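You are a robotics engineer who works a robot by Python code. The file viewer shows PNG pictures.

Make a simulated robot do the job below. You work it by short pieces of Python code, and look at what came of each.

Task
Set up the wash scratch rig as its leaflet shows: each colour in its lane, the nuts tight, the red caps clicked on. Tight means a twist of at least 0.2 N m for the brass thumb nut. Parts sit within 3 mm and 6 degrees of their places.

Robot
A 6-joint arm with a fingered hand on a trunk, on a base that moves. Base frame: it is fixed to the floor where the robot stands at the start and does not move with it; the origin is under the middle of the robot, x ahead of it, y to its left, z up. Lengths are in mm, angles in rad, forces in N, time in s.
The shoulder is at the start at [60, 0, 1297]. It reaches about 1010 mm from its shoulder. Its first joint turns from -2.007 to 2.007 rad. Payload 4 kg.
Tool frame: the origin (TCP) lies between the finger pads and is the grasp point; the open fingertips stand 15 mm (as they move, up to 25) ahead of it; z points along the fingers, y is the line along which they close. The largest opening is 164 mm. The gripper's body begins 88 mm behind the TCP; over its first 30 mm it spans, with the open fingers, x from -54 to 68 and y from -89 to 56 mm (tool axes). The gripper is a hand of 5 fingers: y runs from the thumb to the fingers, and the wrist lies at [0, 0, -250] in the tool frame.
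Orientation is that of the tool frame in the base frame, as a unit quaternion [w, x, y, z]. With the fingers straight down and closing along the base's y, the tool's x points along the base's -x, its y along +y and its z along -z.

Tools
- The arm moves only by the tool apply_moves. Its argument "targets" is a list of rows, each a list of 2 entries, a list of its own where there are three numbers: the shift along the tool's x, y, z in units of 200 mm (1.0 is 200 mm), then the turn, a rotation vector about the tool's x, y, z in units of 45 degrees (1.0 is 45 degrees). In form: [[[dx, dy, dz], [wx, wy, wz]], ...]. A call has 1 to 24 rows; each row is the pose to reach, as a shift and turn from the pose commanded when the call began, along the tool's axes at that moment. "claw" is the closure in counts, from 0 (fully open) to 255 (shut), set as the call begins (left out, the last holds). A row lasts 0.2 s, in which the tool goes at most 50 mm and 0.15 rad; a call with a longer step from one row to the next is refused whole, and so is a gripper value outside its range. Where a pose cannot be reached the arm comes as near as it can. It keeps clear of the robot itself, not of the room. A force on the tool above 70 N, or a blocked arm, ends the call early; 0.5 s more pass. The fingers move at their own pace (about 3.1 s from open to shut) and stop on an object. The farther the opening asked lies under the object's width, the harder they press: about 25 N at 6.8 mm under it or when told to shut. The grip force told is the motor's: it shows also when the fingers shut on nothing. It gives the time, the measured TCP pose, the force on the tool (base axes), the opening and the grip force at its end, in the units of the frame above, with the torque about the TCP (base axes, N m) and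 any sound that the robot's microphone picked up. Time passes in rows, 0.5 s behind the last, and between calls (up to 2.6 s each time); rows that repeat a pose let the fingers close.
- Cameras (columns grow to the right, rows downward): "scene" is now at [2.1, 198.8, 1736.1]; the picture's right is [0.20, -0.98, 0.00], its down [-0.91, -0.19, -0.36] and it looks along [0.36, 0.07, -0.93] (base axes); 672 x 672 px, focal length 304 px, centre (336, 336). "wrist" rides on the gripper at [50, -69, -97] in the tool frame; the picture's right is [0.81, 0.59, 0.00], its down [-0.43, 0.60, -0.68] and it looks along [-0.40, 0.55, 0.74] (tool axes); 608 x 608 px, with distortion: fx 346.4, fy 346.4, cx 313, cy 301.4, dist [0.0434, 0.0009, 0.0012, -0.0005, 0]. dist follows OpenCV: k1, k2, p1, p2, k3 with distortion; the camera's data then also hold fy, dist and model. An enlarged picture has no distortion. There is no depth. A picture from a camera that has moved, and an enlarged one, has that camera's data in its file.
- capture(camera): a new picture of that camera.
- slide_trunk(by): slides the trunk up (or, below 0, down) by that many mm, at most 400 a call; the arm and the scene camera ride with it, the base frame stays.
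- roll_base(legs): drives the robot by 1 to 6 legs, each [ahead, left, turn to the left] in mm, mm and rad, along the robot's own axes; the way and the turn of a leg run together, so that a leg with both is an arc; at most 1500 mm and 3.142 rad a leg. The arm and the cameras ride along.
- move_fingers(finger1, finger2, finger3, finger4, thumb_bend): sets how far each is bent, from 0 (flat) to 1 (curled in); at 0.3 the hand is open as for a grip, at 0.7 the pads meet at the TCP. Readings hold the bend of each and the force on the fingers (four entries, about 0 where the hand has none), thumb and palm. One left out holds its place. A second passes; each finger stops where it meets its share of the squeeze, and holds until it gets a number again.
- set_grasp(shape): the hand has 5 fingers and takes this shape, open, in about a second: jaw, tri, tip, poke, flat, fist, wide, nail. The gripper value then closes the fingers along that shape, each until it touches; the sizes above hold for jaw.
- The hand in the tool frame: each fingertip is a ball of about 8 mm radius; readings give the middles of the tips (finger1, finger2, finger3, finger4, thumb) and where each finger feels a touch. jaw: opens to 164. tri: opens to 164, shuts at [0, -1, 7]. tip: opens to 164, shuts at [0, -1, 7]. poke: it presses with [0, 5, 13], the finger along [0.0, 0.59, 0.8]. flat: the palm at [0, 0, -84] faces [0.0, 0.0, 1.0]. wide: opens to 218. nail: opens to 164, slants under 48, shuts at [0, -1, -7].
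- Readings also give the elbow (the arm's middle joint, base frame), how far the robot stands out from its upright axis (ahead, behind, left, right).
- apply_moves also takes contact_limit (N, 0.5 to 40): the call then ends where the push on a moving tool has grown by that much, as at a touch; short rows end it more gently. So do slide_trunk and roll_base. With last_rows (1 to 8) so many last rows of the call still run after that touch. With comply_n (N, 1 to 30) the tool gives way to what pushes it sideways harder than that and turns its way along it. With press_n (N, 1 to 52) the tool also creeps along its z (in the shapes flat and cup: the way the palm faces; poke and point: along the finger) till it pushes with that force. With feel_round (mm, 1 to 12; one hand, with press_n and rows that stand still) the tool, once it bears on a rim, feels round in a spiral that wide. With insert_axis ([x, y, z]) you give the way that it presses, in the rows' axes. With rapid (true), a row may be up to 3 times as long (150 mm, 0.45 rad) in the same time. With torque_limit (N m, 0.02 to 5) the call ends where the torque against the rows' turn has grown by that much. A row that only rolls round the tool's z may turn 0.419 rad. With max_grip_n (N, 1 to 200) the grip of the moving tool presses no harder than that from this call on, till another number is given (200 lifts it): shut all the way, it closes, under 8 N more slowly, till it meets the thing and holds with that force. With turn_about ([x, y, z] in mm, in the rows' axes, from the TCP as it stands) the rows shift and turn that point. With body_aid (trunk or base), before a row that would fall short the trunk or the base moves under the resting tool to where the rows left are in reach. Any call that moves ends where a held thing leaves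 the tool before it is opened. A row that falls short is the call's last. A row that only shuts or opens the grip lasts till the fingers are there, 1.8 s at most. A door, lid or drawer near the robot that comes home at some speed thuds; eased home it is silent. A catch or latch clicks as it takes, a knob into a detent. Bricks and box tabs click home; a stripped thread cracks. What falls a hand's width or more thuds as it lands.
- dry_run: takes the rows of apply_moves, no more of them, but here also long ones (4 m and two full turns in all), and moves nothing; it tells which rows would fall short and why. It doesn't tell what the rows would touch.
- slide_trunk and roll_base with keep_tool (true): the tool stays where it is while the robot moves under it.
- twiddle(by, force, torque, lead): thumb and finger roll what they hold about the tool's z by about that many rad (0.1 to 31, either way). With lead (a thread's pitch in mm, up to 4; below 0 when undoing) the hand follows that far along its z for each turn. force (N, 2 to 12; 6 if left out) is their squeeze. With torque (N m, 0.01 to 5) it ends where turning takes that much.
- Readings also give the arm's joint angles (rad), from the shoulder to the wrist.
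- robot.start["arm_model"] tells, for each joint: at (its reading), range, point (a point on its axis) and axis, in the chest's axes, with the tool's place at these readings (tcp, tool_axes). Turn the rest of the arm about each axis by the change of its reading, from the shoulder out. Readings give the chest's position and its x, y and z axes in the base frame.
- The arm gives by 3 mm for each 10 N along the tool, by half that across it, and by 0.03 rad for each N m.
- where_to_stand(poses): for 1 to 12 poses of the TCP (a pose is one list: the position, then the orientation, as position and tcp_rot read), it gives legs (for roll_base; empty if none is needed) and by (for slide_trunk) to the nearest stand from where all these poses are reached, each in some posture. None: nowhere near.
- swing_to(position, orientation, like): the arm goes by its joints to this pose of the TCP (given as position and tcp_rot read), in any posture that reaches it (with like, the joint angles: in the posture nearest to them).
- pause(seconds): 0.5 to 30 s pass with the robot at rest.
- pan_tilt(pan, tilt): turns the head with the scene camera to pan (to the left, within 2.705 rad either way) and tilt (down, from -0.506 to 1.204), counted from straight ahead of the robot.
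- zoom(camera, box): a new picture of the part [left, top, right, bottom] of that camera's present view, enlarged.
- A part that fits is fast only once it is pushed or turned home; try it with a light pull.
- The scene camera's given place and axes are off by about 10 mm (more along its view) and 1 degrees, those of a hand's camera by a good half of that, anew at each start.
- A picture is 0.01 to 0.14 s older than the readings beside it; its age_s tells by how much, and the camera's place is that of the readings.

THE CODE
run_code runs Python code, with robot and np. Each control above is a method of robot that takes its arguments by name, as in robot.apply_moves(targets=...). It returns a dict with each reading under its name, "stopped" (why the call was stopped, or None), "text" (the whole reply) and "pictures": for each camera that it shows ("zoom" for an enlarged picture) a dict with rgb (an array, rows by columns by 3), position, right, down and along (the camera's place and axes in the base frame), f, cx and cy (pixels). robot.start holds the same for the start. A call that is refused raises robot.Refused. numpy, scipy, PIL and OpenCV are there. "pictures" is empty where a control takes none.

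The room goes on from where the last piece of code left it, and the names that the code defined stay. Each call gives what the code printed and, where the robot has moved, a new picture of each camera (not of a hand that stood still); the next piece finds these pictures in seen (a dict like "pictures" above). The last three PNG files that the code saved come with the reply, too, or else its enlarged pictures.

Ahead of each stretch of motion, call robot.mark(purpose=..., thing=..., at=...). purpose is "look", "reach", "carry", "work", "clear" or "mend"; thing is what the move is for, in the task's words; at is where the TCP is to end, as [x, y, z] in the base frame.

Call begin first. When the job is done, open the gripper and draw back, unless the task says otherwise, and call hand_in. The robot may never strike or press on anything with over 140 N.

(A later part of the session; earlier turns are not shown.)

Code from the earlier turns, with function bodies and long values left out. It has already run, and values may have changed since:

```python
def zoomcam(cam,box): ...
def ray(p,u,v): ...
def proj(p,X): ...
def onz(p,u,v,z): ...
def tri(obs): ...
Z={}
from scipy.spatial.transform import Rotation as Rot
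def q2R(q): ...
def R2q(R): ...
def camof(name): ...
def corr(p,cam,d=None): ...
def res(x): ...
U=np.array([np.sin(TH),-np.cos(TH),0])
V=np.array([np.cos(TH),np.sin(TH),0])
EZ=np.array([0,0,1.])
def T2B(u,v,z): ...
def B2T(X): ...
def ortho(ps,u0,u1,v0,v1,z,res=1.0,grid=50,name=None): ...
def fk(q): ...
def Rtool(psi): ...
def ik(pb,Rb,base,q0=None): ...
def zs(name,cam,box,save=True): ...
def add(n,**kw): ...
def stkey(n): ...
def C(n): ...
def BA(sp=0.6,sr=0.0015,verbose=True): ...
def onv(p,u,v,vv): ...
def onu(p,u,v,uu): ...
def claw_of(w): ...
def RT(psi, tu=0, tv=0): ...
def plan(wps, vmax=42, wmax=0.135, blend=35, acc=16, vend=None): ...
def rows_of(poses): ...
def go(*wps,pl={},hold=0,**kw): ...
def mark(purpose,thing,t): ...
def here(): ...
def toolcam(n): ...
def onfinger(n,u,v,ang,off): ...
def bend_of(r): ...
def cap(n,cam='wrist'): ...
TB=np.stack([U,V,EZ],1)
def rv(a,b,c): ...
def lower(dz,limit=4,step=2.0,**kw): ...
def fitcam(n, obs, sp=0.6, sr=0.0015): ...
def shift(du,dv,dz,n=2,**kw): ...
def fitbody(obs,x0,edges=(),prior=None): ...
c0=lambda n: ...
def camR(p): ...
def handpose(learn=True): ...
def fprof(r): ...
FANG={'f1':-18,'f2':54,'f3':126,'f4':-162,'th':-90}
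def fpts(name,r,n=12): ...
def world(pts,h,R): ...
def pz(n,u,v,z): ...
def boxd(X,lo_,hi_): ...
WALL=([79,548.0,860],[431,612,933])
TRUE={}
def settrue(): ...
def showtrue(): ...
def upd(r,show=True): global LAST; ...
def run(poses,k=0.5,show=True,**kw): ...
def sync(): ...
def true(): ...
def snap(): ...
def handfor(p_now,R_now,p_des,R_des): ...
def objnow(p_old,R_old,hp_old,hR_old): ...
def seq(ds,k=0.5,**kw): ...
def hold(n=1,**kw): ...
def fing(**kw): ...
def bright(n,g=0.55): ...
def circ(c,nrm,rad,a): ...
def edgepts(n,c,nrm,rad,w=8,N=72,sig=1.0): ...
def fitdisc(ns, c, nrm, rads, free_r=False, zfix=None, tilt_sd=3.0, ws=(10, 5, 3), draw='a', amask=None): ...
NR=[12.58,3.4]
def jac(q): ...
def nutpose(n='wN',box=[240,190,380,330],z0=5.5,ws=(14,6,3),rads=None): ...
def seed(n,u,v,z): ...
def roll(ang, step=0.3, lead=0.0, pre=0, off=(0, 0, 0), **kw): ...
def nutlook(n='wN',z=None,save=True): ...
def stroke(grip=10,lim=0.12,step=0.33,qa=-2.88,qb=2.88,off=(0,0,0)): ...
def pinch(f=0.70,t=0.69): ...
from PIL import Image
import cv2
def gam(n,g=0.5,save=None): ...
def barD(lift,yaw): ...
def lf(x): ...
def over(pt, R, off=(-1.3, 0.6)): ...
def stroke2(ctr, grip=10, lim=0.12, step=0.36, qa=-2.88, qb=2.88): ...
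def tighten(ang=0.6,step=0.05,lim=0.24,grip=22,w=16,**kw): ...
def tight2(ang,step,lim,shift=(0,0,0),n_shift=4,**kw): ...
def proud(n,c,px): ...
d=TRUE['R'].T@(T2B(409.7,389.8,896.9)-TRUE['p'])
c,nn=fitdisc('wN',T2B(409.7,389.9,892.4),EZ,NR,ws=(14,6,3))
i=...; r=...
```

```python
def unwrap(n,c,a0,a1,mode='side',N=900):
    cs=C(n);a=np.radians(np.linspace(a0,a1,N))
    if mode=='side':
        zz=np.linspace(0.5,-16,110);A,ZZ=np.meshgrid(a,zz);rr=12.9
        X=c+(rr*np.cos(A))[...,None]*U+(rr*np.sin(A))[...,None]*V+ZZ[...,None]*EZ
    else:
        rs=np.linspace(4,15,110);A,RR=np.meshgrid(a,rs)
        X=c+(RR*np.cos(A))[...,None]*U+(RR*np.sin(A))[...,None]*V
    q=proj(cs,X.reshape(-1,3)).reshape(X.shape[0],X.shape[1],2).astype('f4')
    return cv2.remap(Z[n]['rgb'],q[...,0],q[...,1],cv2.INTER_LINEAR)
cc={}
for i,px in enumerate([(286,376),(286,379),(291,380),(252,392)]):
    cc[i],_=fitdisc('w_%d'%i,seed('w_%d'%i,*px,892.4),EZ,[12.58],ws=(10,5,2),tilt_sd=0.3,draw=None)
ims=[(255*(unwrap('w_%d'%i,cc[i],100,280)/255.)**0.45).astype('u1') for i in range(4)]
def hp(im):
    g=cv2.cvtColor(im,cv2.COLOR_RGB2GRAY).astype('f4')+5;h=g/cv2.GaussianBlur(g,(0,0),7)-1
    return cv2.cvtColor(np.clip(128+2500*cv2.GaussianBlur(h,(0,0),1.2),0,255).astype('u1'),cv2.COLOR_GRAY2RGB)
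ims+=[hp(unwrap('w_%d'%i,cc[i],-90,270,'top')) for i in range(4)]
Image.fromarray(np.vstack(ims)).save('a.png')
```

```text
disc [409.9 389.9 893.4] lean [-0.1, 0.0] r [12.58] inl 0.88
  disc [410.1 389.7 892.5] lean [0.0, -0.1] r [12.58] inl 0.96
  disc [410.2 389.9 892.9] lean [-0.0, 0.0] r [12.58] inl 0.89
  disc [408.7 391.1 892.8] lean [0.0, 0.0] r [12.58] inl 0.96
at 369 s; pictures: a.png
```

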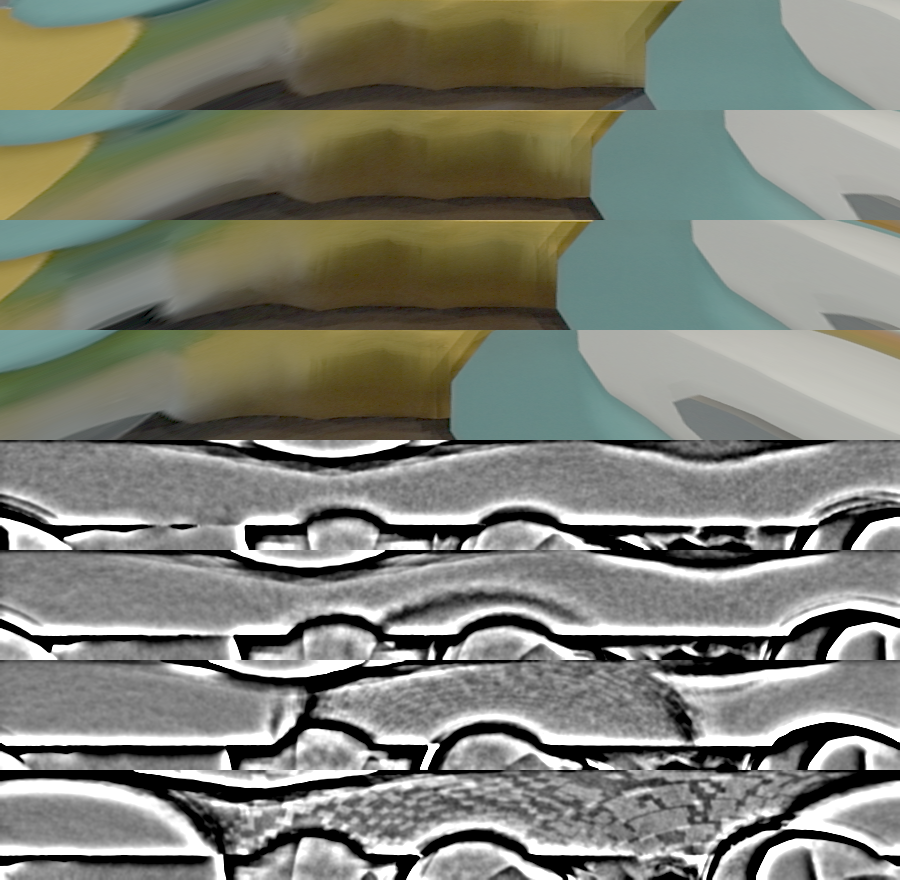

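```python
mark('clear','front-right thumb nut',(409,388,925))
r=seq([(2,-2,0),(3.5,-3.5,1.5)],w=37,max_grip_n=10,k=0);print(r['fingertips'])
FLAT=np.array([[50,-92],[84,-52],[106,-27],[119,-11.]])
_pc={}
def fmodel(name,r,n=10):
    k=round(r,1)
    if k not in _pc: _pc[k]=fprof(r) if r<110 else FLAT
    pr=_pc[k];a=np.radians(FANG[name]);rad=[10.5,11,9.5,8.3]
    q=np.concatenate([np.linspace(np.r_[pr[i],rad[i]],np.r_[pr[i+1],rad[i+1]],n) for i in range(3)])
    return np.stack([q[:,0]*np.cos(a),q[:,0]*np.sin(a),q[:,1],q[:,2]],1)
print(FANG)
LN=np.radians(29.4)
def cyl(X,u,v,r,top): return np.hypot(np.maximum(np.hypot(X[:,0]-u,X[:,1]-v)-r,0),np.maximum(X[:,2]-top,0))
def leaf(X):
    a=X[:,0];s=(X[:,1]-485)*np.sin(LN)+(X[:,2]-822)*np.cos(LN);n=-(X[:,1]-485)*np.cos(LN)+(X[:,2]-822)*np.sin(LN)
    return np.sqrt(np.maximum(a-64,0)**2+np.maximum(s-301,0)**2+np.maximum(np.abs(n+2)-2,0)**2)
OBS={'wall':lambda X:boxd(X,*WALL),'leaf':leaf,
 'post':lambda X:np.minimum.reduce([cyl(X,99.3,450.8,4.85,924),cyl(X,409.2,452.9,4.85,924),cyl(X,99.3,450.8,9,903),cyl(X,409.2,452.9,9,903)]),
 'bars':lambda X:np.minimum(boxd(X,[84,503.2,871],[424,523.8,880.2]),boxd(X,[84,379,871],[424,400,880.2])),
 'deck':lambda X:np.minimum(boxd(X,[80,351,820],[433,548,864.7]),boxd(X,[125,376,820],[384,527,872])),
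 'fnuts':lambda X:np.minimum(cyl(X,100,388.4,12.9,896.6),cyl(X,409.3,390.5,12.9,896.6)),
 'heads':lambda X:boxd(X,[470,570,820],[640,610,904])}
def clear(h,R,rs,obs=None):
    # rs: tip radius of each finger; returns the least gap to each obstacle and the part
    Rt=TB.T@R;out={}
    parts={k:fmodel(k,rs[k]) for k in rs};parts['cam']=np.array([[56,-77,-108,26.],[40,-55,-125,20]])
    W={k:(np.array(h)+q[:,:3]@Rt.T,q[:,3]) for k,q in parts.items()}
    for o in (obs or OBS):
        out[o]=min((round(float((OBS[o](X)-rr).min()),1),k) for k,(X,rr) in W.items())
    return out
```

```text
t=370.3 [412.1 387.3 900.6] psi 51.44 tilt [-0.6, -0.43] F [-1.5  0.9 -0.6] Tq [0.0, 0.01, 0.03] w 27.5 g 0.0 ff [0.0, 2.1, 0.0, 0.1, 0.1, 0.1]
   | touch: [-, [11.7, 10.6, 7.7], -, -, -]
   err [ 3.1 -2.4  1.4] [0.03, 0.04, -0.23]
[[88.4, -29.0, 4.9], [16.1, 15.7, 6.4], [-9.5, 17.9, 5.8], [-88.7, -29.7, 4.8], [-1.0, -19.4, 5.4]]
{'f1': -18, 'f2': 54, 'f3': 126, 'f4': -162, 'th': -90}
at 370 s; pictures: scene, wrist
```

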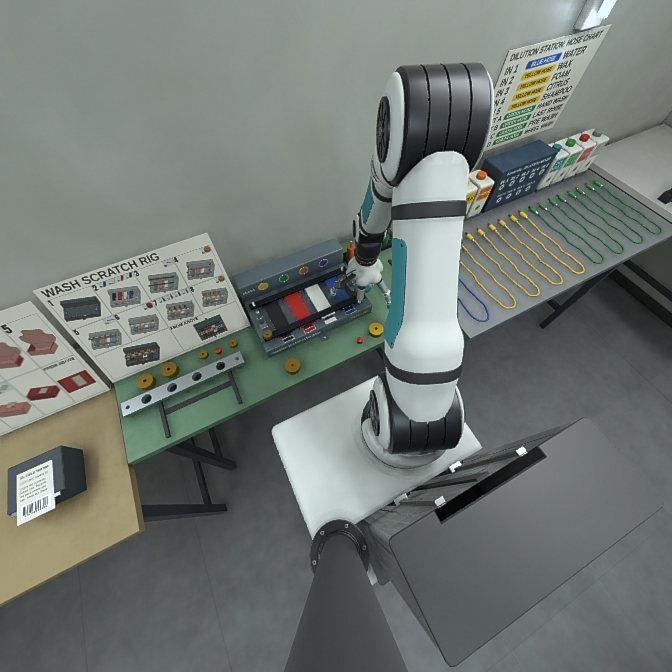

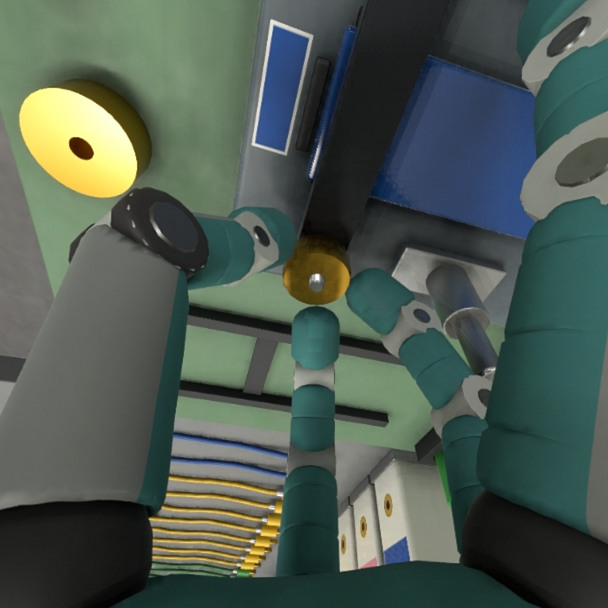

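```python
STUD={'BL':(99.2,512.5),'BR':(408.7,514.5)}
def handat(st,R,zc=892.0): return np.array([st[0],st[1],zc])-B2T(R@np.array([0,0,6.0]))
def gap(st,R,r,zc=892,obs=('wall','leaf','post','deck','fnuts','heads')):
    o=clear(handat(st,R,zc),R,dict(f1=119,f4=119,f2=r,f3=r,th=r),obs);k=min(o,key=lambda k:o[k][0]);return o[k][0],k,o[k][1]
def windows(st,tu,tv,r=22,m=1.5):
    ps=np.arange(-180,180,3);g=[gap(st,RT(p,tu,tv),r) for p in ps];ok=np.array([x[0]>m for x in g]);out=[]
    for i in range(len(ps)):
        if ok[i] and not ok[i-1]:
            j=i
            while ok[(j+1)%len(ps)]: j+=1
            out.append((int(ps[i]),int(ps[i]+3*(j-i)),g[i-1][1:],g[(j+1)%len(ps)][1:]))
    return out
for s_ in STUD:
    for tv in (5,8,11,14,18):
        for tu in (-10,0,10):
            print(s_,tu,tv,windows(STUD[s_],tu,tv))
```

```text
BL -10 5 []
BL 0 5 []
BL 10 5 []
BL -10 8 []
BL 0 8 []
BL 10 8 []
BL -10 11 [(0, 0, ('wall', 'f1'), ('wall', 'f2'))]
BL 0 11 []
BL 10 11 []
BL -10 14 [(-15, 3, ('wall', 'f1'), ('leaf', 'f1'))]
BL 0 14 [(-165, -159, ('leaf', 'f3'), ('wall', 'f4')), (-147, -147, ('wall', 'f4'), ('leaf', 'f4')), (-21, -15, ('leaf', 'th'), ('wall', 'f1')), (-3, -3, ('wall', 'f1'), ('leaf', 'f1'))]
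BL 10 14 []
BL -10 18 [(-27, 3, ('wall', 'f1'), ('leaf', 'f1'))]
BL 0 18 [(-153, -147, ('deck', 'f1'), ('leaf', 'f4')), (-27, -3, ('leaf', 'th'), ('leaf', 'f1'))]
BL 10 18 [(-156, -156, ('leaf', 'f3'), ('leaf', 'f4')), (-12, -12, ('leaf', 'th'), ('leaf', 'f1'))]
BR -10 5 []
BR 0 5 []
BR 10 5 []
BR -10 8 [(-180, -177, ('wall', 'f3'), ('wall', 'f4')), (-36, -33, ('wall', 'th'), ('wall', 'f1'))]
BR 0 8 []
BR 10 8 []
BR -10 11 [(-39, -33, ('wall', 'th'), ('wall', 'f1')), (177, 183, ('wall', 'f3'), ('wall', 'f4'))]
BR 0 11 [(-180, -180, ('wall', 'f3'), ('wall', 'f4'))]
BR 10 11 []
BR -10 14 [(-165, -153, ('wall', 'f4'), ('post', 'f2')), (-39, -33, ('post', 'f3'), ('wall', 'f1')), (-21, 6, ('wall', 'f1'), ('fnuts', 'f4')), (174, 183, ('fnuts', 'f1'), ('wall', 'f4'))]
BR 0 14 [(-171, -153, ('wall', 'f4'), ('wall', 'f4')), (-33, -33, ('post', 'f3'), ('wall', 'f1')), (-27, -9, ('wall', 'f1'), ('wall', 'f1')), (174, 183, ('fnuts', 'f1'), ('wall', 'f4'))]
BR 10 14 [(177, 201, ('wall', 'f3'), ('wall', 'f4'))]
BR -10 18 [(-180, -156, ('deck', 'f1'), ('post', 'f2')), (-36, -6, ('post', 'f3'), ('deck', 'f4'))]
BR 0 18 [(-33, -27, ('post', 'f3'), ('deck', 'f4')), (177, 213, ('deck', 'f1'), ('post', 'f2'))]
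BR 10 18 [(177, 210, ('fnuts', 'f1'), ('wall', 'f4'))]
at 370 s; pictures: none, as the robot has not moved
```

```python
ORD=['f1','f2','f3','f4','th']   # clockwise seen from above
FOFF={'f1':108,'f2':36,'f3':-36,'f4':-108,'th':180}
def pairpose(st,M,dirM,tau,zc=890.8,r=20.3):
    # the two neighbours of finger M pinch; M points along dirM and is raised by the lean tau
    a=np.radians(dirM);ax=np.sin(a)*U-np.cos(a)*V
    R=Rot.from_rotvec(np.radians(tau)*ax).as_matrix()@Rtool(dirM-FOFF[M])
    am=np.radians(FANG[M]);mid=np.array([np.cos(am),np.sin(am),0])*r*np.cos(np.radians(72))+[0,0,6.0]
    return np.array([st[0],st[1],zc])-B2T(R@mid),R
def fgap(h,R,name,r,obs):
    q=fmodel(name,r) if name!='cam' else np.array([[56,-77,-108,26.],[40,-55,-125,20]]);X=h+q[:,:3]@(TB.T@R).T
    return min((float((OBS[o](X)-q[:,3]).min()),o) for o in obs)
ALL=list(OBS);NOB=[o for o in ALL if o!='bars']
def search(s_,M,tau,dirs,m=2.0,rl=(27,30,35,42,50,60,75,90,119)):
    i=ORD.index(M);pair=[ORD[(i-1)%5],ORD[(i+1)%5]];free=[f for f in ORD if f not in pair]
    ps=[pairpose(STUD[s_],M,d,tau) for d in dirs]
    base=np.array([min([fgap(h,R,f,22.5,NOB)[0] for f in pair]+[fgap(h,R,'cam',0,ALL)[0]]) for h,R in ps])
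    G={f:np.array([[fgap(h,R,f,r,ALL)[0] for h,R in ps] for r in rl]) for f in free}
    best=None
    for a in range(len(dirs)):
        for b in range(a+1,len(dirs)):
            if base[a:b+1].min()<m: break
            ch={f:(G[f][:,a:b+1].min(1).max(),rl[int(G[f][:,a:b+1].min(1).argmax())]) for f in free}
            if min(v[0] for v in ch.values())<m: break
            if best is None or b-a>best[0]: best=(b-a,dirs[a],dirs[b],{f:(round(v[0],1),v[1]) for f,v in ch.items()})
    return best
for s_ in STUD:
    for M,dirs,sg in (('f4',np.arange(20,161,4),1),('f1',np.arange(20,161,4),1),('th',np.arange(200,341,4),-1)):
        for tau in (12,16,20,25,30,36):
            print(s_,M,sg*tau,search(s_,M,sg*tau,dirs))
```

```text
BL f4 12 None
BL f4 16 None
BL f4 20 (3, np.int64(84), np.int64(96), {'f1': (np.float64(2.7), 27), 'f2': (np.float64(29.1), 119), 'f4': (np.float64(4.0), 119)})
BL f4 25 (2, np.int64(84), np.int64(92), {'f1': (np.float64(2.4), 27), 'f2': (np.float64(31.4), 119), 'f4': (np.float64(12.5), 119)})
BL f4 30 None
BL f4 36 None
BL f1 12 None
BL f1 16 None
BL f1 20 (3, np.int64(84), np.int64(96), {'f1': (np.float64(4.0), 119), 'f3': (np.float64(2.7), 27), 'f4': (np.float64(29.1), 119)})
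BL f1 25 (2, np.int64(84), np.int64(92), {'f1': (np.float64(12.5), 119), 'f3': (np.float64(2.4), 27), 'f4': (np.float64(31.4), 119)})
BL f1 30 None
BL f1 36 None
BL th -12 None
BL th -16 None
BL th -20 None
BL th -25 (1, np.int64(304), np.int64(308), {'f2': (np.float64(2.5), 119), 'f3': (np.float64(11.3), 119), 'th': (np.float64(2.2), 35)})
BL th -30 None
BL th -36 None
BR f4 12 (1, np.int64(64), np.int64(68), {'f1': (np.float64(2.2), 75), 'f2': (np.float64(5.8), 119), 'f4': (np.float64(6.0), 119)})
BR f4 16 None
BR f4 20 (3, np.int64(84), np.int64(96), {'f1': (np.float64(26.1), 119), 'f2': (np.float64(2.0), 27), 'f4': (np.float64(4.2), 119)})
BR f4 25 (1, np.int64(92), np.int64(96), {'f1': (np.float64(34.3), 119), 'f2': (np.float64(3.0), 27), 'f4': (np.float64(12.5), 119)})
BR f4 30 None
BR f4 36 None
BR f1 12 (1, np.int64(64), np.int64(68), {'f1': (np.float64(6.0), 119), 'f3': (np.float64(2.2), 75), 'f4': (np.float64(5.8), 119)})
BR f1 16 None
BR f1 20 (3, np.int64(84), np.int64(96), {'f1': (np.float64(4.2), 119), 'f3': (np.float64(26.1), 119), 'f4': (np.float64(2.0), 27)})
BR f1 25 (1, np.int64(92), np.int64(96), {'f1': (np.float64(12.5), 119), 'f3': (np.float64(34.3), 119), 'f4': (np.float64(3.0), 27)})
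BR f1 30 None
BR f1 36 None
BR th -12 None
BR th -16 (6, np.int64(296), np.int64(320), {'f2': (np.float64(4.4), 27), 'f3': (np.float64(3.3), 119), 'th': (np.float64(19.4), 119)})
BR th -20 (6, np.int64(292), np.int64(316), {'f2': (np.float64(3.8), 27), 'f3': (np.float64(6.7), 119), 'th': (np.float64(9.6), 119)})
BR th -25 (5, np.int64(292), np.int64(312), {'f2': (np.float64(8.2), 119), 'f3': (np.float64(11.3), 119), 'th': (np.float64(7.2), 119)})
BR th -30 (4, np.int64(292), np.int64(308), {'f2': (np.float64(15.5), 119), 'f3': (np.float64(16.5), 119), 'th': (np.float64(5.2), 119)})
BR th -36 (3, np.int64(292), np.int64(304), {'f2': (np.float64(23.5), 119), 'f3': (np.float64(23.6), 119), 'th': (np.float64(3.2), 119)})
at 370 s; pictures: none, as the robot has not moved
```

```python
r=go((410,388,912),(402,385,940),pl=dict(vmax=16,acc=8,vend=16));print(r['fingertips'])
mark('reach','thumb nut',(-4.9,445.2,837.5))
fing(finger1=0,finger4=1.0,finger2=bend_of(27),finger3=bend_of(27),thumb_bend=bend_of(27))
r=go((330,385,975),(60,410,975),(-4.9,440,950,185),(-4.9,443,925),pl=dict(vmax=42,acc=14,vend=10,blend=35));print(r['fingertips'],r['bend'])
```

```text
t=371.7 [404.3 381.6 940.1] psi 51.53 tilt [-0.57, -0.63] F [ 0.7  0.4 -0.7] Tq [0.01, -0.01, -0.03] w 37.1 g 0.0 ff [0.1, 0.0, 0.0, 0.0, 0.1, 0.0]
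   err [ 2.3 -3.4  0.1] [-0.19, -0.02, -0.02]
[[113.1, -36.9, -10.7], [16.4, 21.1, 5.8], [-15.3, 20.7, 5.9], [-110.0, -35.3, -8.5], [0.5, -25.9, 6.6]]
t=373.0 [404.6 381.3 940. ] psi 51.52 tilt [-0.61, -0.66] F [-0.3 -0.1  0.6] Tq [-0.02, -0.02, 0.0] w 104.6 g 0.0 ff [0.0, 0.0, 0.0, 0.1, 0.0, 0.1]
   | mean force: [-0.1, -0.12, -0.03]
   tips [[117.3, -38.4, -14.5], [16.4, 23.6, 5.4], [-17.1, 23.0, 7.2], [-87.9, -27.3, 6.7], [-0.7, -28.1, 7.0]] [0.0, 0.6, 0.6, 0.27, 0.6]
t=377.7 [ -3.6 441.4 924.4] psi -175.14 tilt [-0.1, 0.25] F [ 0.  -0.5  0. ] Tq [-0.0, 0.02, 0.02] w 106.6 g 0.1 ff [0.0, 0.0, 0.1, 0.0, 0.1, 0.1]
   err [ 1.3 -1.6 -0.6] [0.25, 0.1, -0.14]
[[119.2, -37.4, -17.1], [16.4, 23.6, 5.4], [-17.1, 23.0, 7.2], [3.3, 1.4, -1.2], [-0.7, -28.1, 7.0]] [0.0, 0.6, 0.6, 0.76, 0.6]
at 378 s; pictures: scene, wrist
```

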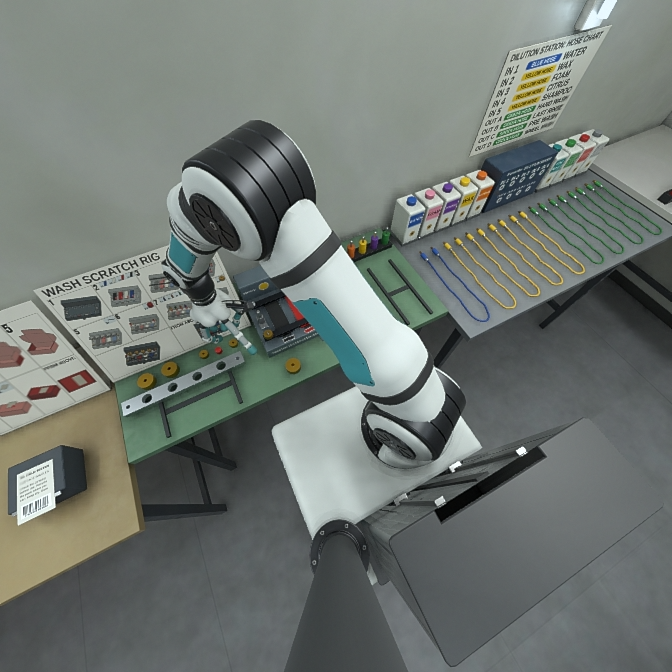

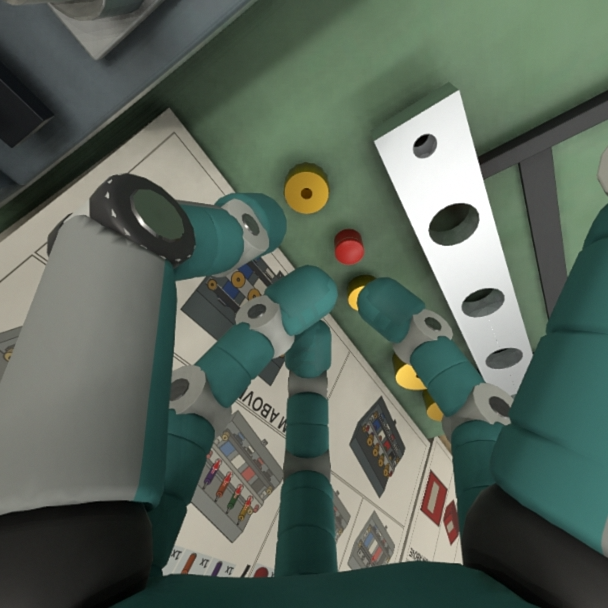

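```python
r=upd(robot.pause(seconds=2.5));print(r['fingertips'],r['bend'])
zs('sA','scene',[180,290,270,380])
```

```text
t=380.2 [ -3.8 440.  924.1] psi -175.06 tilt [-0.14, 0.19] F [ 1.  -0.5  0.1] Tq [0.01, 0.01, 0.0] w 106.6 g 0.1 ff [0.0, 0.0, 0.0, 0.0, 0.0, 0.0]
   | mean force: [0.03, 0.12, -0.01]
[[119.2, -37.4, -17.1], [16.4, 23.6, 5.4], [-17.1, 23.0, 7.2], [19.6, 6.2, -20.9], [-0.7, -28.1, 7.0]] [0.0, 0.6, 0.6, 0.88, 0.6]
at 380 s; pictures: scene, wrist, sA.png
```

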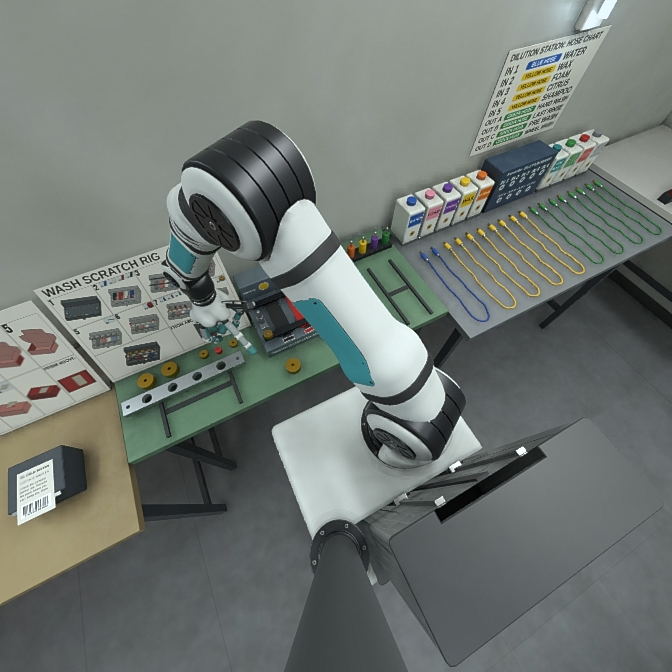

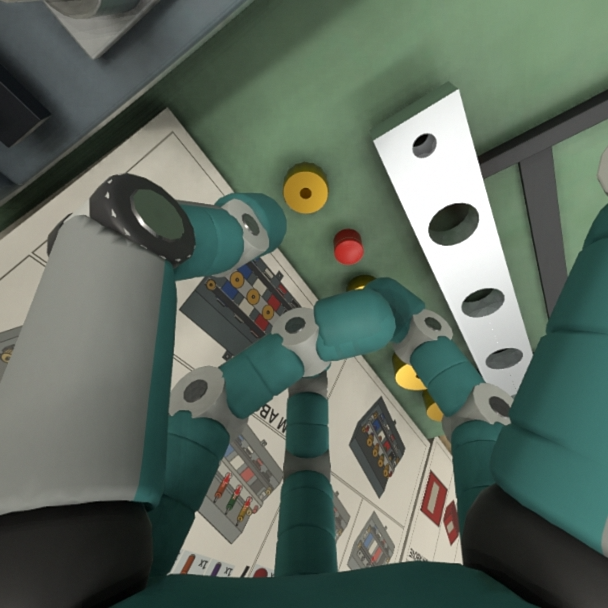

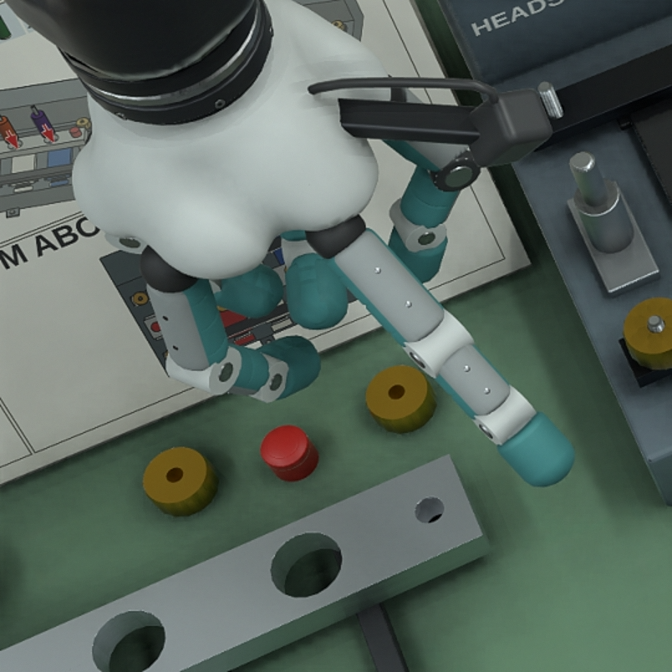

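```python
cap('wA')
def onfinger(n,px,name,half=8.0):
    o,d=ray(C(n),*px);R=TRUE['R'];o=R.T@(o-TRUE['p']);d=R.T@d;a=np.radians(FANG[name]);e=np.array([np.cos(a),np.sin(a),0]);m=np.array([-np.sin(a),np.cos(a),0]);m*=np.sign(o@m)
    X=o+d*(half-o@m)/(d@m);return np.round([X@e,X[2]],1)
print('f4 PIP',onfinger('wA',(196,391),'f4'),'DIP',onfinger('wA',(296,324),'f4',7.5))
print('f2 PIP',onfinger('wA',(494,404),'f2'),'DIP',onfinger('wA',(433,324),'f2',7.5),fprof(28.7))
print('th PIP',onfinger('wA',(157,211),'th',10),'DIP',onfinger('wA',(249,223),'th',8))
```

```text
f4 PIP [ 30.8 -39.2] DIP [  1.5 -20.7]
f2 PIP [ 57.7 -37.3] DIP [46.  -6.7] [[ 50.  -92. ]
 [ 56.5 -40.4]
 [ 42.3  -9.6]
 [ 28.7   7. ]]
th PIP [ 59.7 -38.9] DIP [ 39.  -11.1]
at 380 s; pictures: none, as the robot has not moved
```

```python
CURL=np.array([[50,-92],[31,-40],[1.5,-20.7],[-20.6,-21.]])
def fmodel(name,r,n=10):
    k=round(r,1)
    if k not in _pc or k<0: _pc[k]=CURL if r<0 else fprof(r) if r<110 else FLAT
    pr=_pc[k].copy();a=np.radians(FANG[name]);rad=[10.5,10.5,9.5,8.3]
    if 0<r<110: pr[1]+=[1.5,1.5];pr[2]+=[2,1.5]
    if name=='th': rad=[12,12,10,8.5]
    q=np.concatenate([np.linspace(np.r_[pr[i],rad[i]],np.r_[pr[i+1],rad[i+1]],n) for i in range(3)])
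    return np.stack([q[:,0]*np.cos(a),q[:,0]*np.sin(a),q[:,1],q[:,2]],1)
print('check vs. the touch at the post',clear((411.1,390.6,907.5),RT(134.6),dict(f3=27.6),['post']))
def gap(st,R,r,zc=892,obs=('wall','leaf','post','deck','fnuts','heads')):
    o=clear(handat(st,R,zc),R,dict(f1=119,f4=-1,f2=r,f3=r,th=r),obs);k=min(o,key=lambda k:o[k][0]);return o[k][0],k,o[k][1]
def win1(st,tu,tv,r,zc,m=1.0):
    ps=np.arange(150,250,2);g=[gap(st,RT(p,tu,tv),r,zc) for p in ps];ok=np.array([x[0]>m for x in g]);out=[];i=0
    while i<len(ps):
        if ok[i]:
            j=i
            while j+1<len(ps) and ok[j+1]: j+=1
            out.append((int(ps[i]),int(ps[j]),g[max(i-1,0)][1:],g[min(j+1,len(ps)-1)][1:],max(x[0] for x in g[i:j+1])));i=j
        i+=1
    return out
for s_ in STUD:
    for tv in (4,6,8,10,12):
        for tu in (0,5):
            print(s_,tu,tv,'low',win1(STUD[s_],tu,tv,21,891.5),'high',win1(STUD[s_],tu,tv,23,897))
```

```text
check vs. the touch at the post {'post': (1.1, 'f3')}
BL 0 4 low [] high [(200, 210, ('leaf', 'f3'), ('wall', 'th'), 4.0)]
BL 5 4 low [] high [(204, 212, ('leaf', 'f3'), ('wall', 'th'), 3.3)]
BL 0 6 low [(202, 212, ('leaf', 'f3'), ('wall', 'th'), 2.1)] high [(198, 212, ('leaf', 'f3'), ('wall', 'th'), 5.1)]
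BL 5 6 low [(206, 214, ('leaf', 'f3'), ('wall', 'th'), 1.8)] high [(202, 214, ('leaf', 'f3'), ('wall', 'th'), 4.4)]
BL 0 8 low [(202, 214, ('leaf', 'f3'), ('wall', 'th'), 4.0)] high [(198, 214, ('leaf', 'f3'), ('wall', 'th'), 5.3)]
BL 5 8 low [(206, 216, ('leaf', 'f3'), ('wall', 'th'), 3.7)] high [(202, 216, ('leaf', 'f3'), ('wall', 'th'), 4.6)]
BL 0 10 low [(200, 216, ('leaf', 'f3'), ('post', 'f2'), 5.3)] high [(196, 216, ('leaf', 'f3'), ('post', 'f2'), 6.3)]
BL 5 10 low [(204, 220, ('leaf', 'f3'), ('post', 'f2'), 4.6)] high [(200, 218, ('leaf', 'f3'), ('wall', 'th'), 5.5)]
BL 0 12 low [(198, 216, ('leaf', 'f3'), ('post', 'f2'), 5.0)] high [(194, 216, ('leaf', 'f3'), ('post', 'f2'), 6.4)]
BL 5 12 low [(204, 218, ('leaf', 'f3'), ('post', 'f2'), 4.8)] high [(200, 220, ('leaf', 'f3'), ('post', 'f2'), 5.9)]
BR 0 4 low [] high [(186, 220, ('wall', 'f3'), ('wall', 'th'), 3.5)]
BR 5 4 low [] high [(188, 218, ('wall', 'f3'), ('wall', 'th'), 3.1)]
BR 0 6 low [(216, 218, ('wall', 'f4'), ('post', 'f2'), 1.3)] high [(184, 220, ('wall', 'f3'), ('post', 'f2'), 5.0)]
BR 5 6 low [] high [(186, 220, ('wall', 'f3'), ('wall', 'th'), 4.8)]
BR 0 8 low [(182, 218, ('wall', 'f3'), ('post', 'f2'), 3.0)] high [(182, 218, ('wall', 'f3'), ('post', 'f2'), 6.6)]
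BR 5 8 low [(184, 220, ('wall', 'f3'), ('wall', 'th'), 2.7)] high [(184, 220, ('wall', 'f3'), ('wall', 'th'), 6.4)]
BR 0 10 low [(180, 216, ('wall', 'f3'), ('post', 'f2'), 4.4)] high [(180, 218, ('wall', 'f3'), ('post', 'f2'), 8.1)]
BR 5 10 low [(180, 220, ('wall', 'f3'), ('post', 'f2'), 4.5)] high [(182, 220, ('wall', 'f3'), ('post', 'f2'), 8.0)]
BR 0 12 low [(176, 216, ('wall', 'f3'), ('post', 'f2'), 6.2)] high [(178, 216, ('wall', 'f3'), ('post', 'f2'), 9.7)]
BR 5 12 low [(178, 220, ('wall', 'f3'), ('post', 'f2'), 6.4)] high [(178, 220, ('wall', 'f3'), ('post', 'f2'), 9.7)]
at 380 s; pictures: none, as the robot has not moved
```

```python
def pairpose2(st,dirM,tau,side=0,zc=890.8,r=20.3):
    h,R=pairpose(st,'f4',dirM,tau,zc,r);return h,R
def rep(s_,dirM,tau,r1,r2,rp=21.5,d=(0,0,0),zc=890.8):
    h,R=pairpose(STUD[s_],'f4',dirM,tau,zc);h=h+d
    o={f:fgap(h,R,f,r,NOB if f in('th','f3') else ALL) for f,r in dict(th=rp,f3=rp,f4=-1,f1=r1,f2=r2,cam=0).items()}
    return {k:(round(v[0],1),v[1]) for k,v in o.items()}
for s_ in STUD:
    for tau in (8,12,15,18):
        print(s_,tau)
        for dm in range(66,135,8): print('   ',dm,rep(s_,dm,tau,119,119))
```

```text
': (5.8, 'deck'), 'f2': (-0.9, 'fnuts'), 'cam': (55.0, 'wall')}
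    122 {'th': (-2.2, 'wall'), 'f3': (16.9, 'deck'), 'f4': (13.9, 'wall'), 'f1': (5.8, 'deck'), 'f2': (-9.0, 'fnuts'), 'cam': (46.2, 'wall')}
    130 {'th': (-7.3, 'wall'), 'f3': (16.9, 'deck'), 'f4': (15.1, 'wall'), 'f1': (5.8, 'deck'), 'f2': (-8.6, 'fnuts'), 'cam': (39.8, 'wall')}
BL 15
    66 {'th': (10.7, 'deck'), 'f3': (-4.3, 'leaf'), 'f4': (15.5, 'wall'), 'f1': (-7.8, 'bars'), 'f2': (54.1, 'leaf'), 'cam': (65.1, 'post')}
    74 {'th': (10.4, 'deck'), 'f3': (-1.7, 'leaf'), 'f4': (15.0, 'wall'), 'f1': (-7.8, 'bars'), 'f2': (50.4, 'post'), 'cam': (70.5, 'post')}
    82 {'th': (10.2, 'deck'), 'f3': (2.0, 'leaf'), 'f4': (13.3, 'post'), 'f1': (-7.7, 'bars'), 'f2': (42.8, 'post'), 'cam': (76.5, 'post')}
    90 {'th': (10.2, 'deck'), 'f3': (5.4, 'leaf'), 'f4': (12.6, 'post'), 'f1': (0.4, 'deck'), 'f2': (35.7, 'post'), 'cam': (83.1, 'post')}
    98 {'th': (10.3, 'deck'), 'f3': (8.6, 'leaf'), 'f4': (13.3, 'post'), 'f1': (0.4, 'deck'), 'f2': (28.6, 'bars'), 'cam': (78.4, 'wall')}
    106 {'th': (10.5, 'deck'), 'f3': (11.6, 'leaf'), 'f4': (15.0, 'wall'), 'f1': (0.4, 'deck'), 'f2': (13.8, 'bars'), 'cam': (66.9, 'wall')}
    114 {'th': (5.7, 'wall'), 'f3': (14.5, 'leaf'), 'f4': (15.5, 'wall'), 'f1': (0.4, 'deck'), 'f2': (-1.8, 'bars'), 'cam': (55.9, 'wall')}
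    122 {'th': (-0.3, 'wall'), 'f3': (16.9, 'deck'), 'f4': (16.3, 'wall'), 'f1': (0.4, 'deck'), 'f2': (-9.2, 'fnuts'), 'cam': (46.0, 'wall')}
    130 {'th': (-5.6, 'wall'), 'f3': (16.9, 'deck'), 'f4': (17.2, 'wall'), 'f1': (0.4, 'deck'), 'f2': (-8.6, 'fnuts'), 'cam': (38.3, 'wall')}
BL 18
    66 {'th': (10.7, 'deck'), 'f3': (-4.1, 'leaf'), 'f4': (17.0, 'post'), 'f1': (-8.6, 'bars'), 'f2': (50.9, 'leaf'), 'cam': (63.1, 'post')}
    74 {'th': (10.4, 'deck'), 'f3': (-1.0, 'leaf'), 'f4': (13.9, 'post'), 'f1': (-8.6, 'bars'), 'f2': (49.5, 'post'), 'cam': (68.4, 'post')}
    82 {'th': (10.3, 'deck'), 'f3': (2.5, 'leaf'), 'f4': (11.9, 'post'), 'f1': (-7.3, 'bars'), 'f2': (41.9, 'post'), 'cam': (74.5, 'post')}
    90 {'th': (10.2, 'deck'), 'f3': (5.8, 'leaf'), 'f4': (11.2, 'post'), 'f1': (-5.0, 'deck'), 'f2': (34.7, 'post'), 'cam': (81.2, 'post')}
    98 {'th': (10.3, 'deck'), 'f3': (8.9, 'leaf'), 'f4': (11.9, 'post'), 'f1': (-5.0, 'deck'), 'f2': (26.8, 'bars'), 'cam': (80.8, 'wall')}
    106 {'th': (10.5, 'deck'), 'f3': (11.8, 'leaf'), 'f4': (13.9, 'post'), 'f1': (-5.0, 'deck'), 'f2': (12.0, 'bars'), 'cam': (68.8, 'wall')}
    114 {'th': (7.8, 'wall'), 'f3': (14.5, 'leaf'), 'f4': (16.9, 'post'), 'f1': (-5.0, 'deck'), 'f2': (-3.3, 'bars'), 'cam': (56.9, 'wall')}
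    122 {'th': (1.6, 'wall'), 'f3': (17.0, 'deck'), 'f4': (18.6, 'wall'), 'f1': (-5.0, 'deck'), 'f2': (-9.5, 'fnuts'), 'cam': (46.0, 'wall')}
    130 {'th': (-4.1, 'wall'), 'f3': (17.0, 'deck'), 'f4': (19.3, 'wall'), 'f1': (-5.0, 'deck'), 'f2': (-8.6, 'fnuts'), 'cam': (37.0, 'wall')}
BR 8
    66 {'th': (16.7, 'deck'), 'f3': (0.3, 'wall'), 'f4': (7.8, 'wall'), 'f1': (-1.0, 'fnuts'), 'f2': (13.1, 'deck'), 'cam': (70.0, 'post')}
    74 {'th': (16.7, 'deck'), 'f3': (6.4, 'wall'), 'f4': (7.0, 'wall'), 'f1': (15.6, 'fnuts'), 'f2': (13.1, 'deck'), 'cam': (75.5, 'post')}
    82 {'th': (16.7, 'deck'), 'f3': (10.1, 'deck'), 'f4': (6.5, 'wall'), 'f1': (31.2, 'post'), 'f2': (13.1, 'deck'), 'cam': (81.4, 'post')}
    90 {'th': (16.7, 'deck'), 'f3': (10.1, 'deck'), 'f4': (6.3, 'wall'), 'f1': (37.7, 'post'), 'f2': (8.6, 'bars'), 'cam': (87.8, 'post')}
    98 {'th': (16.7, 'deck'), 'f3': (10.1, 'deck'), 'f4': (6.5, 'wall'), 'f1': (45.0, 'post'), 'f2': (5.0, 'bars'), 'cam': (94.3, 'post')}
    106 {'th': (13.4, 'wall'), 'f3': (10.2, 'deck'), 'f4': (7.0, 'wall'), 'f1': (52.5, 'post'), 'f2': (4.9, 'bars'), 'cam': (91.8, 'wall')}
    114 {'th': (8.3, 'wall'), 'f3': (10.5, 'deck'), 'f4': (7.8, 'wall'), 'f1': (59.9, 'post'), 'f2': (0.2, 'fnuts'), 'cam': (87.2, 'wall')}
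    122 {'th': (3.0, 'wall'), 'f3': (10.9, 'deck'), 'f4': (8.9, 'wall'), 'f1': (67.1, 'post'), 'f2': (-8.4, 'fnuts'), 'cam': (81.6, 'heads')}
    130 {'th': (-2.5, 'wall'), 'f3': (11.6, 'deck'), 'f4': (10.3, 'wall'), 'f1': (74.1, 'post'), 'f2': (-8.4, 'fnuts'), 'cam': (75.5, 'heads')}
BR 12
    66 {'th': (16.7, 'deck'), 'f3': (3.2, 'wall'), 'f4': (11.1, 'wall'), 'f1': (-2.3, 'fnuts'), 'f2': (5.8, 'deck'), 'cam': (67.0, 'post')}
    74 {'th': (16.7, 'deck'), 'f3': (9.5, 'wall'), 'f4': (10.5, 'wall'), 'f1': (13.9, 'fnuts'), 'f2': (5.8, 'deck'), 'cam': (72.4, 'post')}
    82 {'th': (16.7, 'deck'), 'f3': (10.2, 'deck'), 'f4': (10.1, 'wall'), 'f1': (29.0, 'deck'), 'f2': (5.8, 'deck'), 'cam': (78.4, 'post')}
    90 {'th': (16.7, 'deck'), 'f3': (10.1, 'deck'), 'f4': (10.0, 'wall'), 'f1': (36.2, 'post'), 'f2': (3.9, 'bars'), 'cam': (84.9, 'post')}
    98 {'th': (16.7, 'deck'), 'f3': (10.1, 'deck'), 'f4': (10.1, 'wall'), 'f1': (43.4, 'post'), 'f2': (-2.1, 'bars'), 'cam': (91.6, 'post')}
    106 {'th': (14.4, 'wall'), 'f3': (10.3, 'deck'), 'f4': (10.5, 'wall'), 'f1': (50.9, 'post'), 'f2': (-2.4, 'bars'), 'cam': (94.8, 'wall')}
    114 {'th': (9.5, 'wall'), 'f3': (10.5, 'deck'), 'f4': (11.1, 'wall'), 'f1': (58.4, 'post'), 'f2': (-2.4, 'bars'), 'cam': (90.0, 'wall')}
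    122 {'th': (4.5, 'wall'), 'f3': (10.9, 'deck'), 'f4': (12.0, 'wall'), 'f1': (65.9, 'post'), 'f2': (-9.0, 'fnuts'), 'cam': (81.4, 'heads')}
    130 {'th': (-0.8, 'wall'), 'f3': (11.6, 'deck'), 'f4': (13.2, 'wall'), 'f1': (73.0, 'post'), 'f2': (-8.5, 'fnuts'), 'cam': (74.2, 'heads')}
BR 15
    66 {'th': (16.7, 'deck'), 'f3': (5.3, 'wall'), 'f4': (13.7, 'wall'), 'f1': (-3.0, 'fnuts'), 'f2': (0.4, 'deck'), 'cam': (64.9, 'post')}
    74 {'th': (16.7, 'deck'), 'f3': (10.4, 'deck'), 'f4': (13.1, 'wall'), 'f1': (12.7, 'fnuts'), 'f2': (0.4, 'deck'), 'cam': (70.2, 'post')}
    82 {'th': (16.7, 'deck'), 'f3': (10.2, 'deck'), 'f4': (12.8, 'wall'), 'f1': (26.2, 'deck'), 'f2': (0.4, 'deck'), 'cam': (76.3, 'post')}
    90 {'th': (16.7, 'deck'), 'f3': (10.1, 'deck'), 'f4': (12.5, 'post'), 'f1': (35.2, 'post'), 'f2': (0.4, 'deck'), 'cam': (82.8, 'post')}
    98 {'th': (16.7, 'deck'), 'f3': (10.2, 'deck'), 'f4': (12.8, 'wall'), 'f1': (42.3, 'post'), 'f2': (-5.9, 'bars'), 'cam': (89.7, 'post')}
    106 {'th': (15.1, 'wall'), 'f3': (10.3, 'deck'), 'f4': (13.1, 'wall'), 'f1': (49.9, 'post'), 'f2': (-7.8, 'bars'), 'cam': (95.2, 'post')}
    114 {'th': (10.3, 'wall'), 'f3': (10.5, 'deck'), 'f4': (13.7, 'wall'), 'f1': (57.5, 'post'), 'f2': (-7.8, 'bars'), 'cam': (90.8, 'heads')}
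    122 {'th': (5.4, 'wall'), 'f3': (11.0, 'deck'), 'f4': (14.4, 'wall'), 'f1': (65.0, 'post'), 'f2': (-9.2, 'fnuts'), 'cam': (81.3, 'heads')}
    130 {'th': (0.3, 'wall'), 'f3': (11.6, 'deck'), 'f4': (15.3, 'wall'), 'f1': (72.3, 'post'), 'f2': (-8.6, 'fnuts'), 'cam': (73.2, 'heads')}
BR 18
    66 {'th': (16.8, 'deck'), 'f3': (7.3, 'wall'), 'f4': (16.1, 'wall'), 'f1': (-3.4, 'fnuts'), 'f2': (-5.0, 'deck'), 'cam': (62.9, 'post')}
    74 {'th': (16.8, 'deck'), 'f3': (10.4, 'deck'), 'f4': (13.9, 'post'), 'f1': (9.7, 'deck'), 'f2': (-5.0, 'deck'), 'cam': (68.2, 'post')}
    82 {'th': (16.8, 'deck'), 'f3': (10.2, 'deck'), 'f4': (11.9, 'post'), 'f1': (24.0, 'deck'), 'f2': (-5.0, 'deck'), 'cam': (74.3, 'post')}
    90 {'th': (16.8, 'deck'), 'f3': (10.2, 'deck'), 'f4': (11.1, 'post'), 'f1': (34.3, 'post'), 'f2': (-5.0, 'deck'), 'cam': (80.9, 'post')}
    98 {'th': (16.8, 'deck'), 'f3': (10.2, 'deck'), 'f4': (11.7, 'post'), 'f1': (41.4, 'post'), 'f2': (-5.3, 'bars'), 'cam': (87.3, 'post')}
    106 {'th': (15.8, 'wall'), 'f3': (10.3, 'deck'), 'f4': (13.6, 'post'), 'f1': (48.9, 'post'), 'f2': (-8.6, 'bars'), 'cam': (92.9, 'post')}
    114 {'th': (11.0, 'wall'), 'f3': (10.6, 'deck'), 'f4': (16.1, 'wall'), 'f1': (56.6, 'post'), 'f2': (-8.6, 'bars'), 'cam': (91.5, 'heads')}
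    122 {'th': (6.1, 'wall'), 'f3': (11.0, 'deck'), 'f4': (16.7, 'wall'), 'f1': (64.2, 'post'), 'f2': (-9.5, 'fnuts'), 'cam': (81.1, 'heads')}
    130 {'th': (1.3, 'wall'), 'f3': (11.6, 'deck'), 'f4': (17.4, 'wall'), 'f1': (71.7, 'post'), 'f2': (-8.6, 'bars'), 'cam': (72.1, 'heads')}
at 380 s; pictures: none, as the robot has not moved
```

```python
zs('wN','wrist',[256,138,356,238],False)
c,nn=fitdisc('wN',seed('wN',304,345,832.5),EZ,NR,ws=(12,6,3),zfix=(832.5,0.5),draw=None)
t=over(B2T(c),RT(185));print(t)
r=go((t[0],t[1],856,185),pl=dict(vmax=24,acc=10,vend=7))
zs('wN','wrist',[250,190,370,310],False)
c,nn=fitdisc('wN',T2B(-4.9,445.2,832.3),EZ,NR,ws=(12,6,3),zfix=(832.5,0.5));print(TRUE['R'].T@(c-TRUE['p']))
```

```text
disc [ -6.2 444.3 830.9] lean [0.3, -0.1] r [12.58, 3.4] inl 0.99
[ -5.5 443.  830.9]
t=382.6 [ -4.1 442.3 855.9] psi -175.12 tilt [-0.08, 0.29] F [ 0.2 -0.1 -0.4] Tq [0.0, 0.0, 0.02] w 106.6 g 0.0 ff [0.0, 0.1, 0.0, 0.0, 0.0, 0.0]
   err [ 1.4 -0.8 -0.1] [0.29, 0.08, -0.12]
  disc [ -6.  445.1 830.8] lean [0.0, -0.1] r [12.58, 3.4] inl 0.99
[-2.9  1.5 25.1]
at 383 s; pictures: scene, wrist, a.png
```

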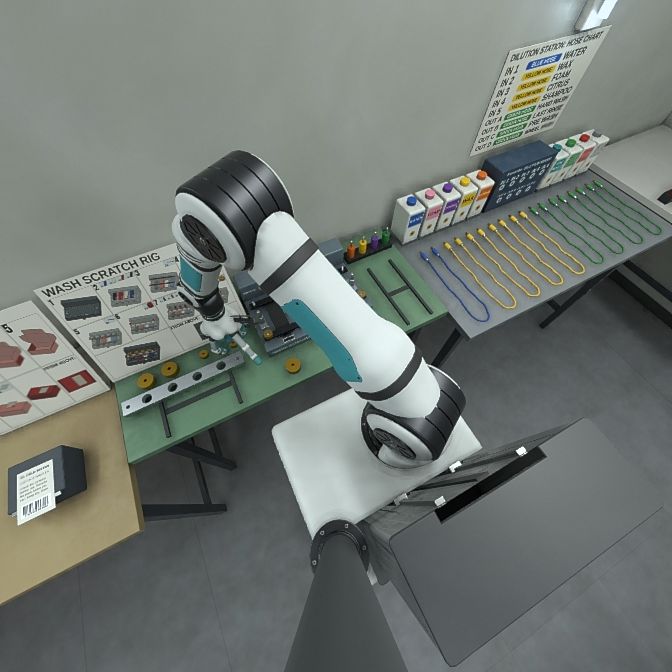

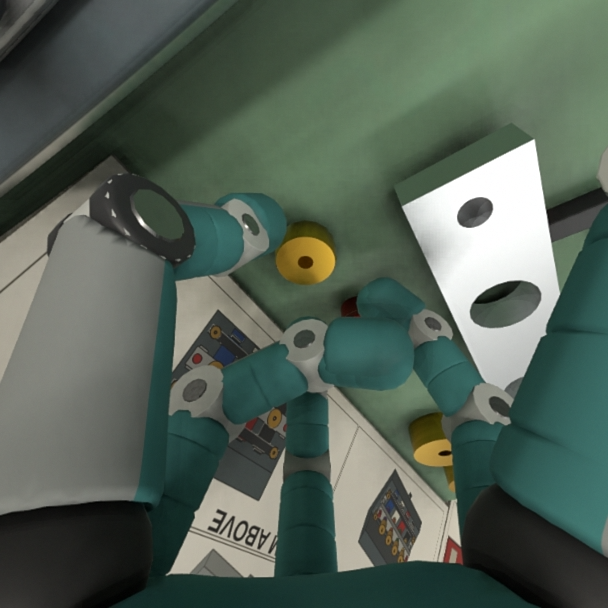

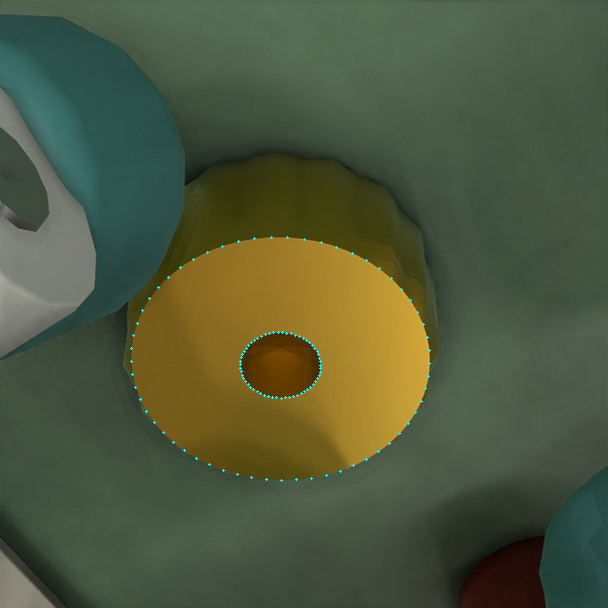

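```python
t=over(B2T(c),RT(185));print(t)
r=go((t[0],t[1],845),(t[0],t[1],835.2),pl=dict(vmax=5,acc=4,blend=3),contact_limit=3,max_grip_n=9)
r=fing(finger2=0.675,finger3=0.675,thumb_bend=0.68);print(r.get('touch'))
zs('wN','wrist',[240,190,380,330])
```

```text
[ -5.2 443.9 830.8]
t=384.5 [ -4.  444.1 835.2] psi -175.06 tilt [0.02, 0.2] F [0.  0.6 0.9] Tq [0.0, -0.02, 0.03] w 106.9 g 1.0 ff [0.0, 0.2, 0.4, 0.1, 0.5, 0.0]
   | touch: [-, -, [-15.3, 22.8, 16.2], -, [2.4, -31.2, 16.6]]
   | stopped in row 5: the force on the tool changed by as much as was asked; the commanded pose now lies on the row's line, as far along as the tool got
t=385.8 [ -3.6 443.2 836.7] psi -175.13 tilt [-0.1, 0.4] F [ 0.4 -1.1  3.6] Tq [0.02, 0.04, -0.02] w 107.8 g 3.1 ff [0.0, 1.2, 2.6, 0.0, 1.9, 0.0]
   | mean force: [-0.26, 0.01, 2.27]
   | touch: [-, [15.6, 16.5, 16.0], [-11.7, 15.9, 12.9], -, [1.0, -14.0, 11.2]]
   tips [[119.2, -37.4, -17.1], [13.9, 18.8, 7.1], [-13.7, 18.7, 7.6], [20.2, 6.9, -46.9], [0.4, -18.6, 7.7]] [0.0, 0.62, 0.62, 1.0, 0.66]
[None, [15.6, 16.5, 16.0], [-11.7, 15.9, 12.9], None, [1.0, -14.0, 11.2]]
at 386 s; pictures: scene, wrist, wN.png
```

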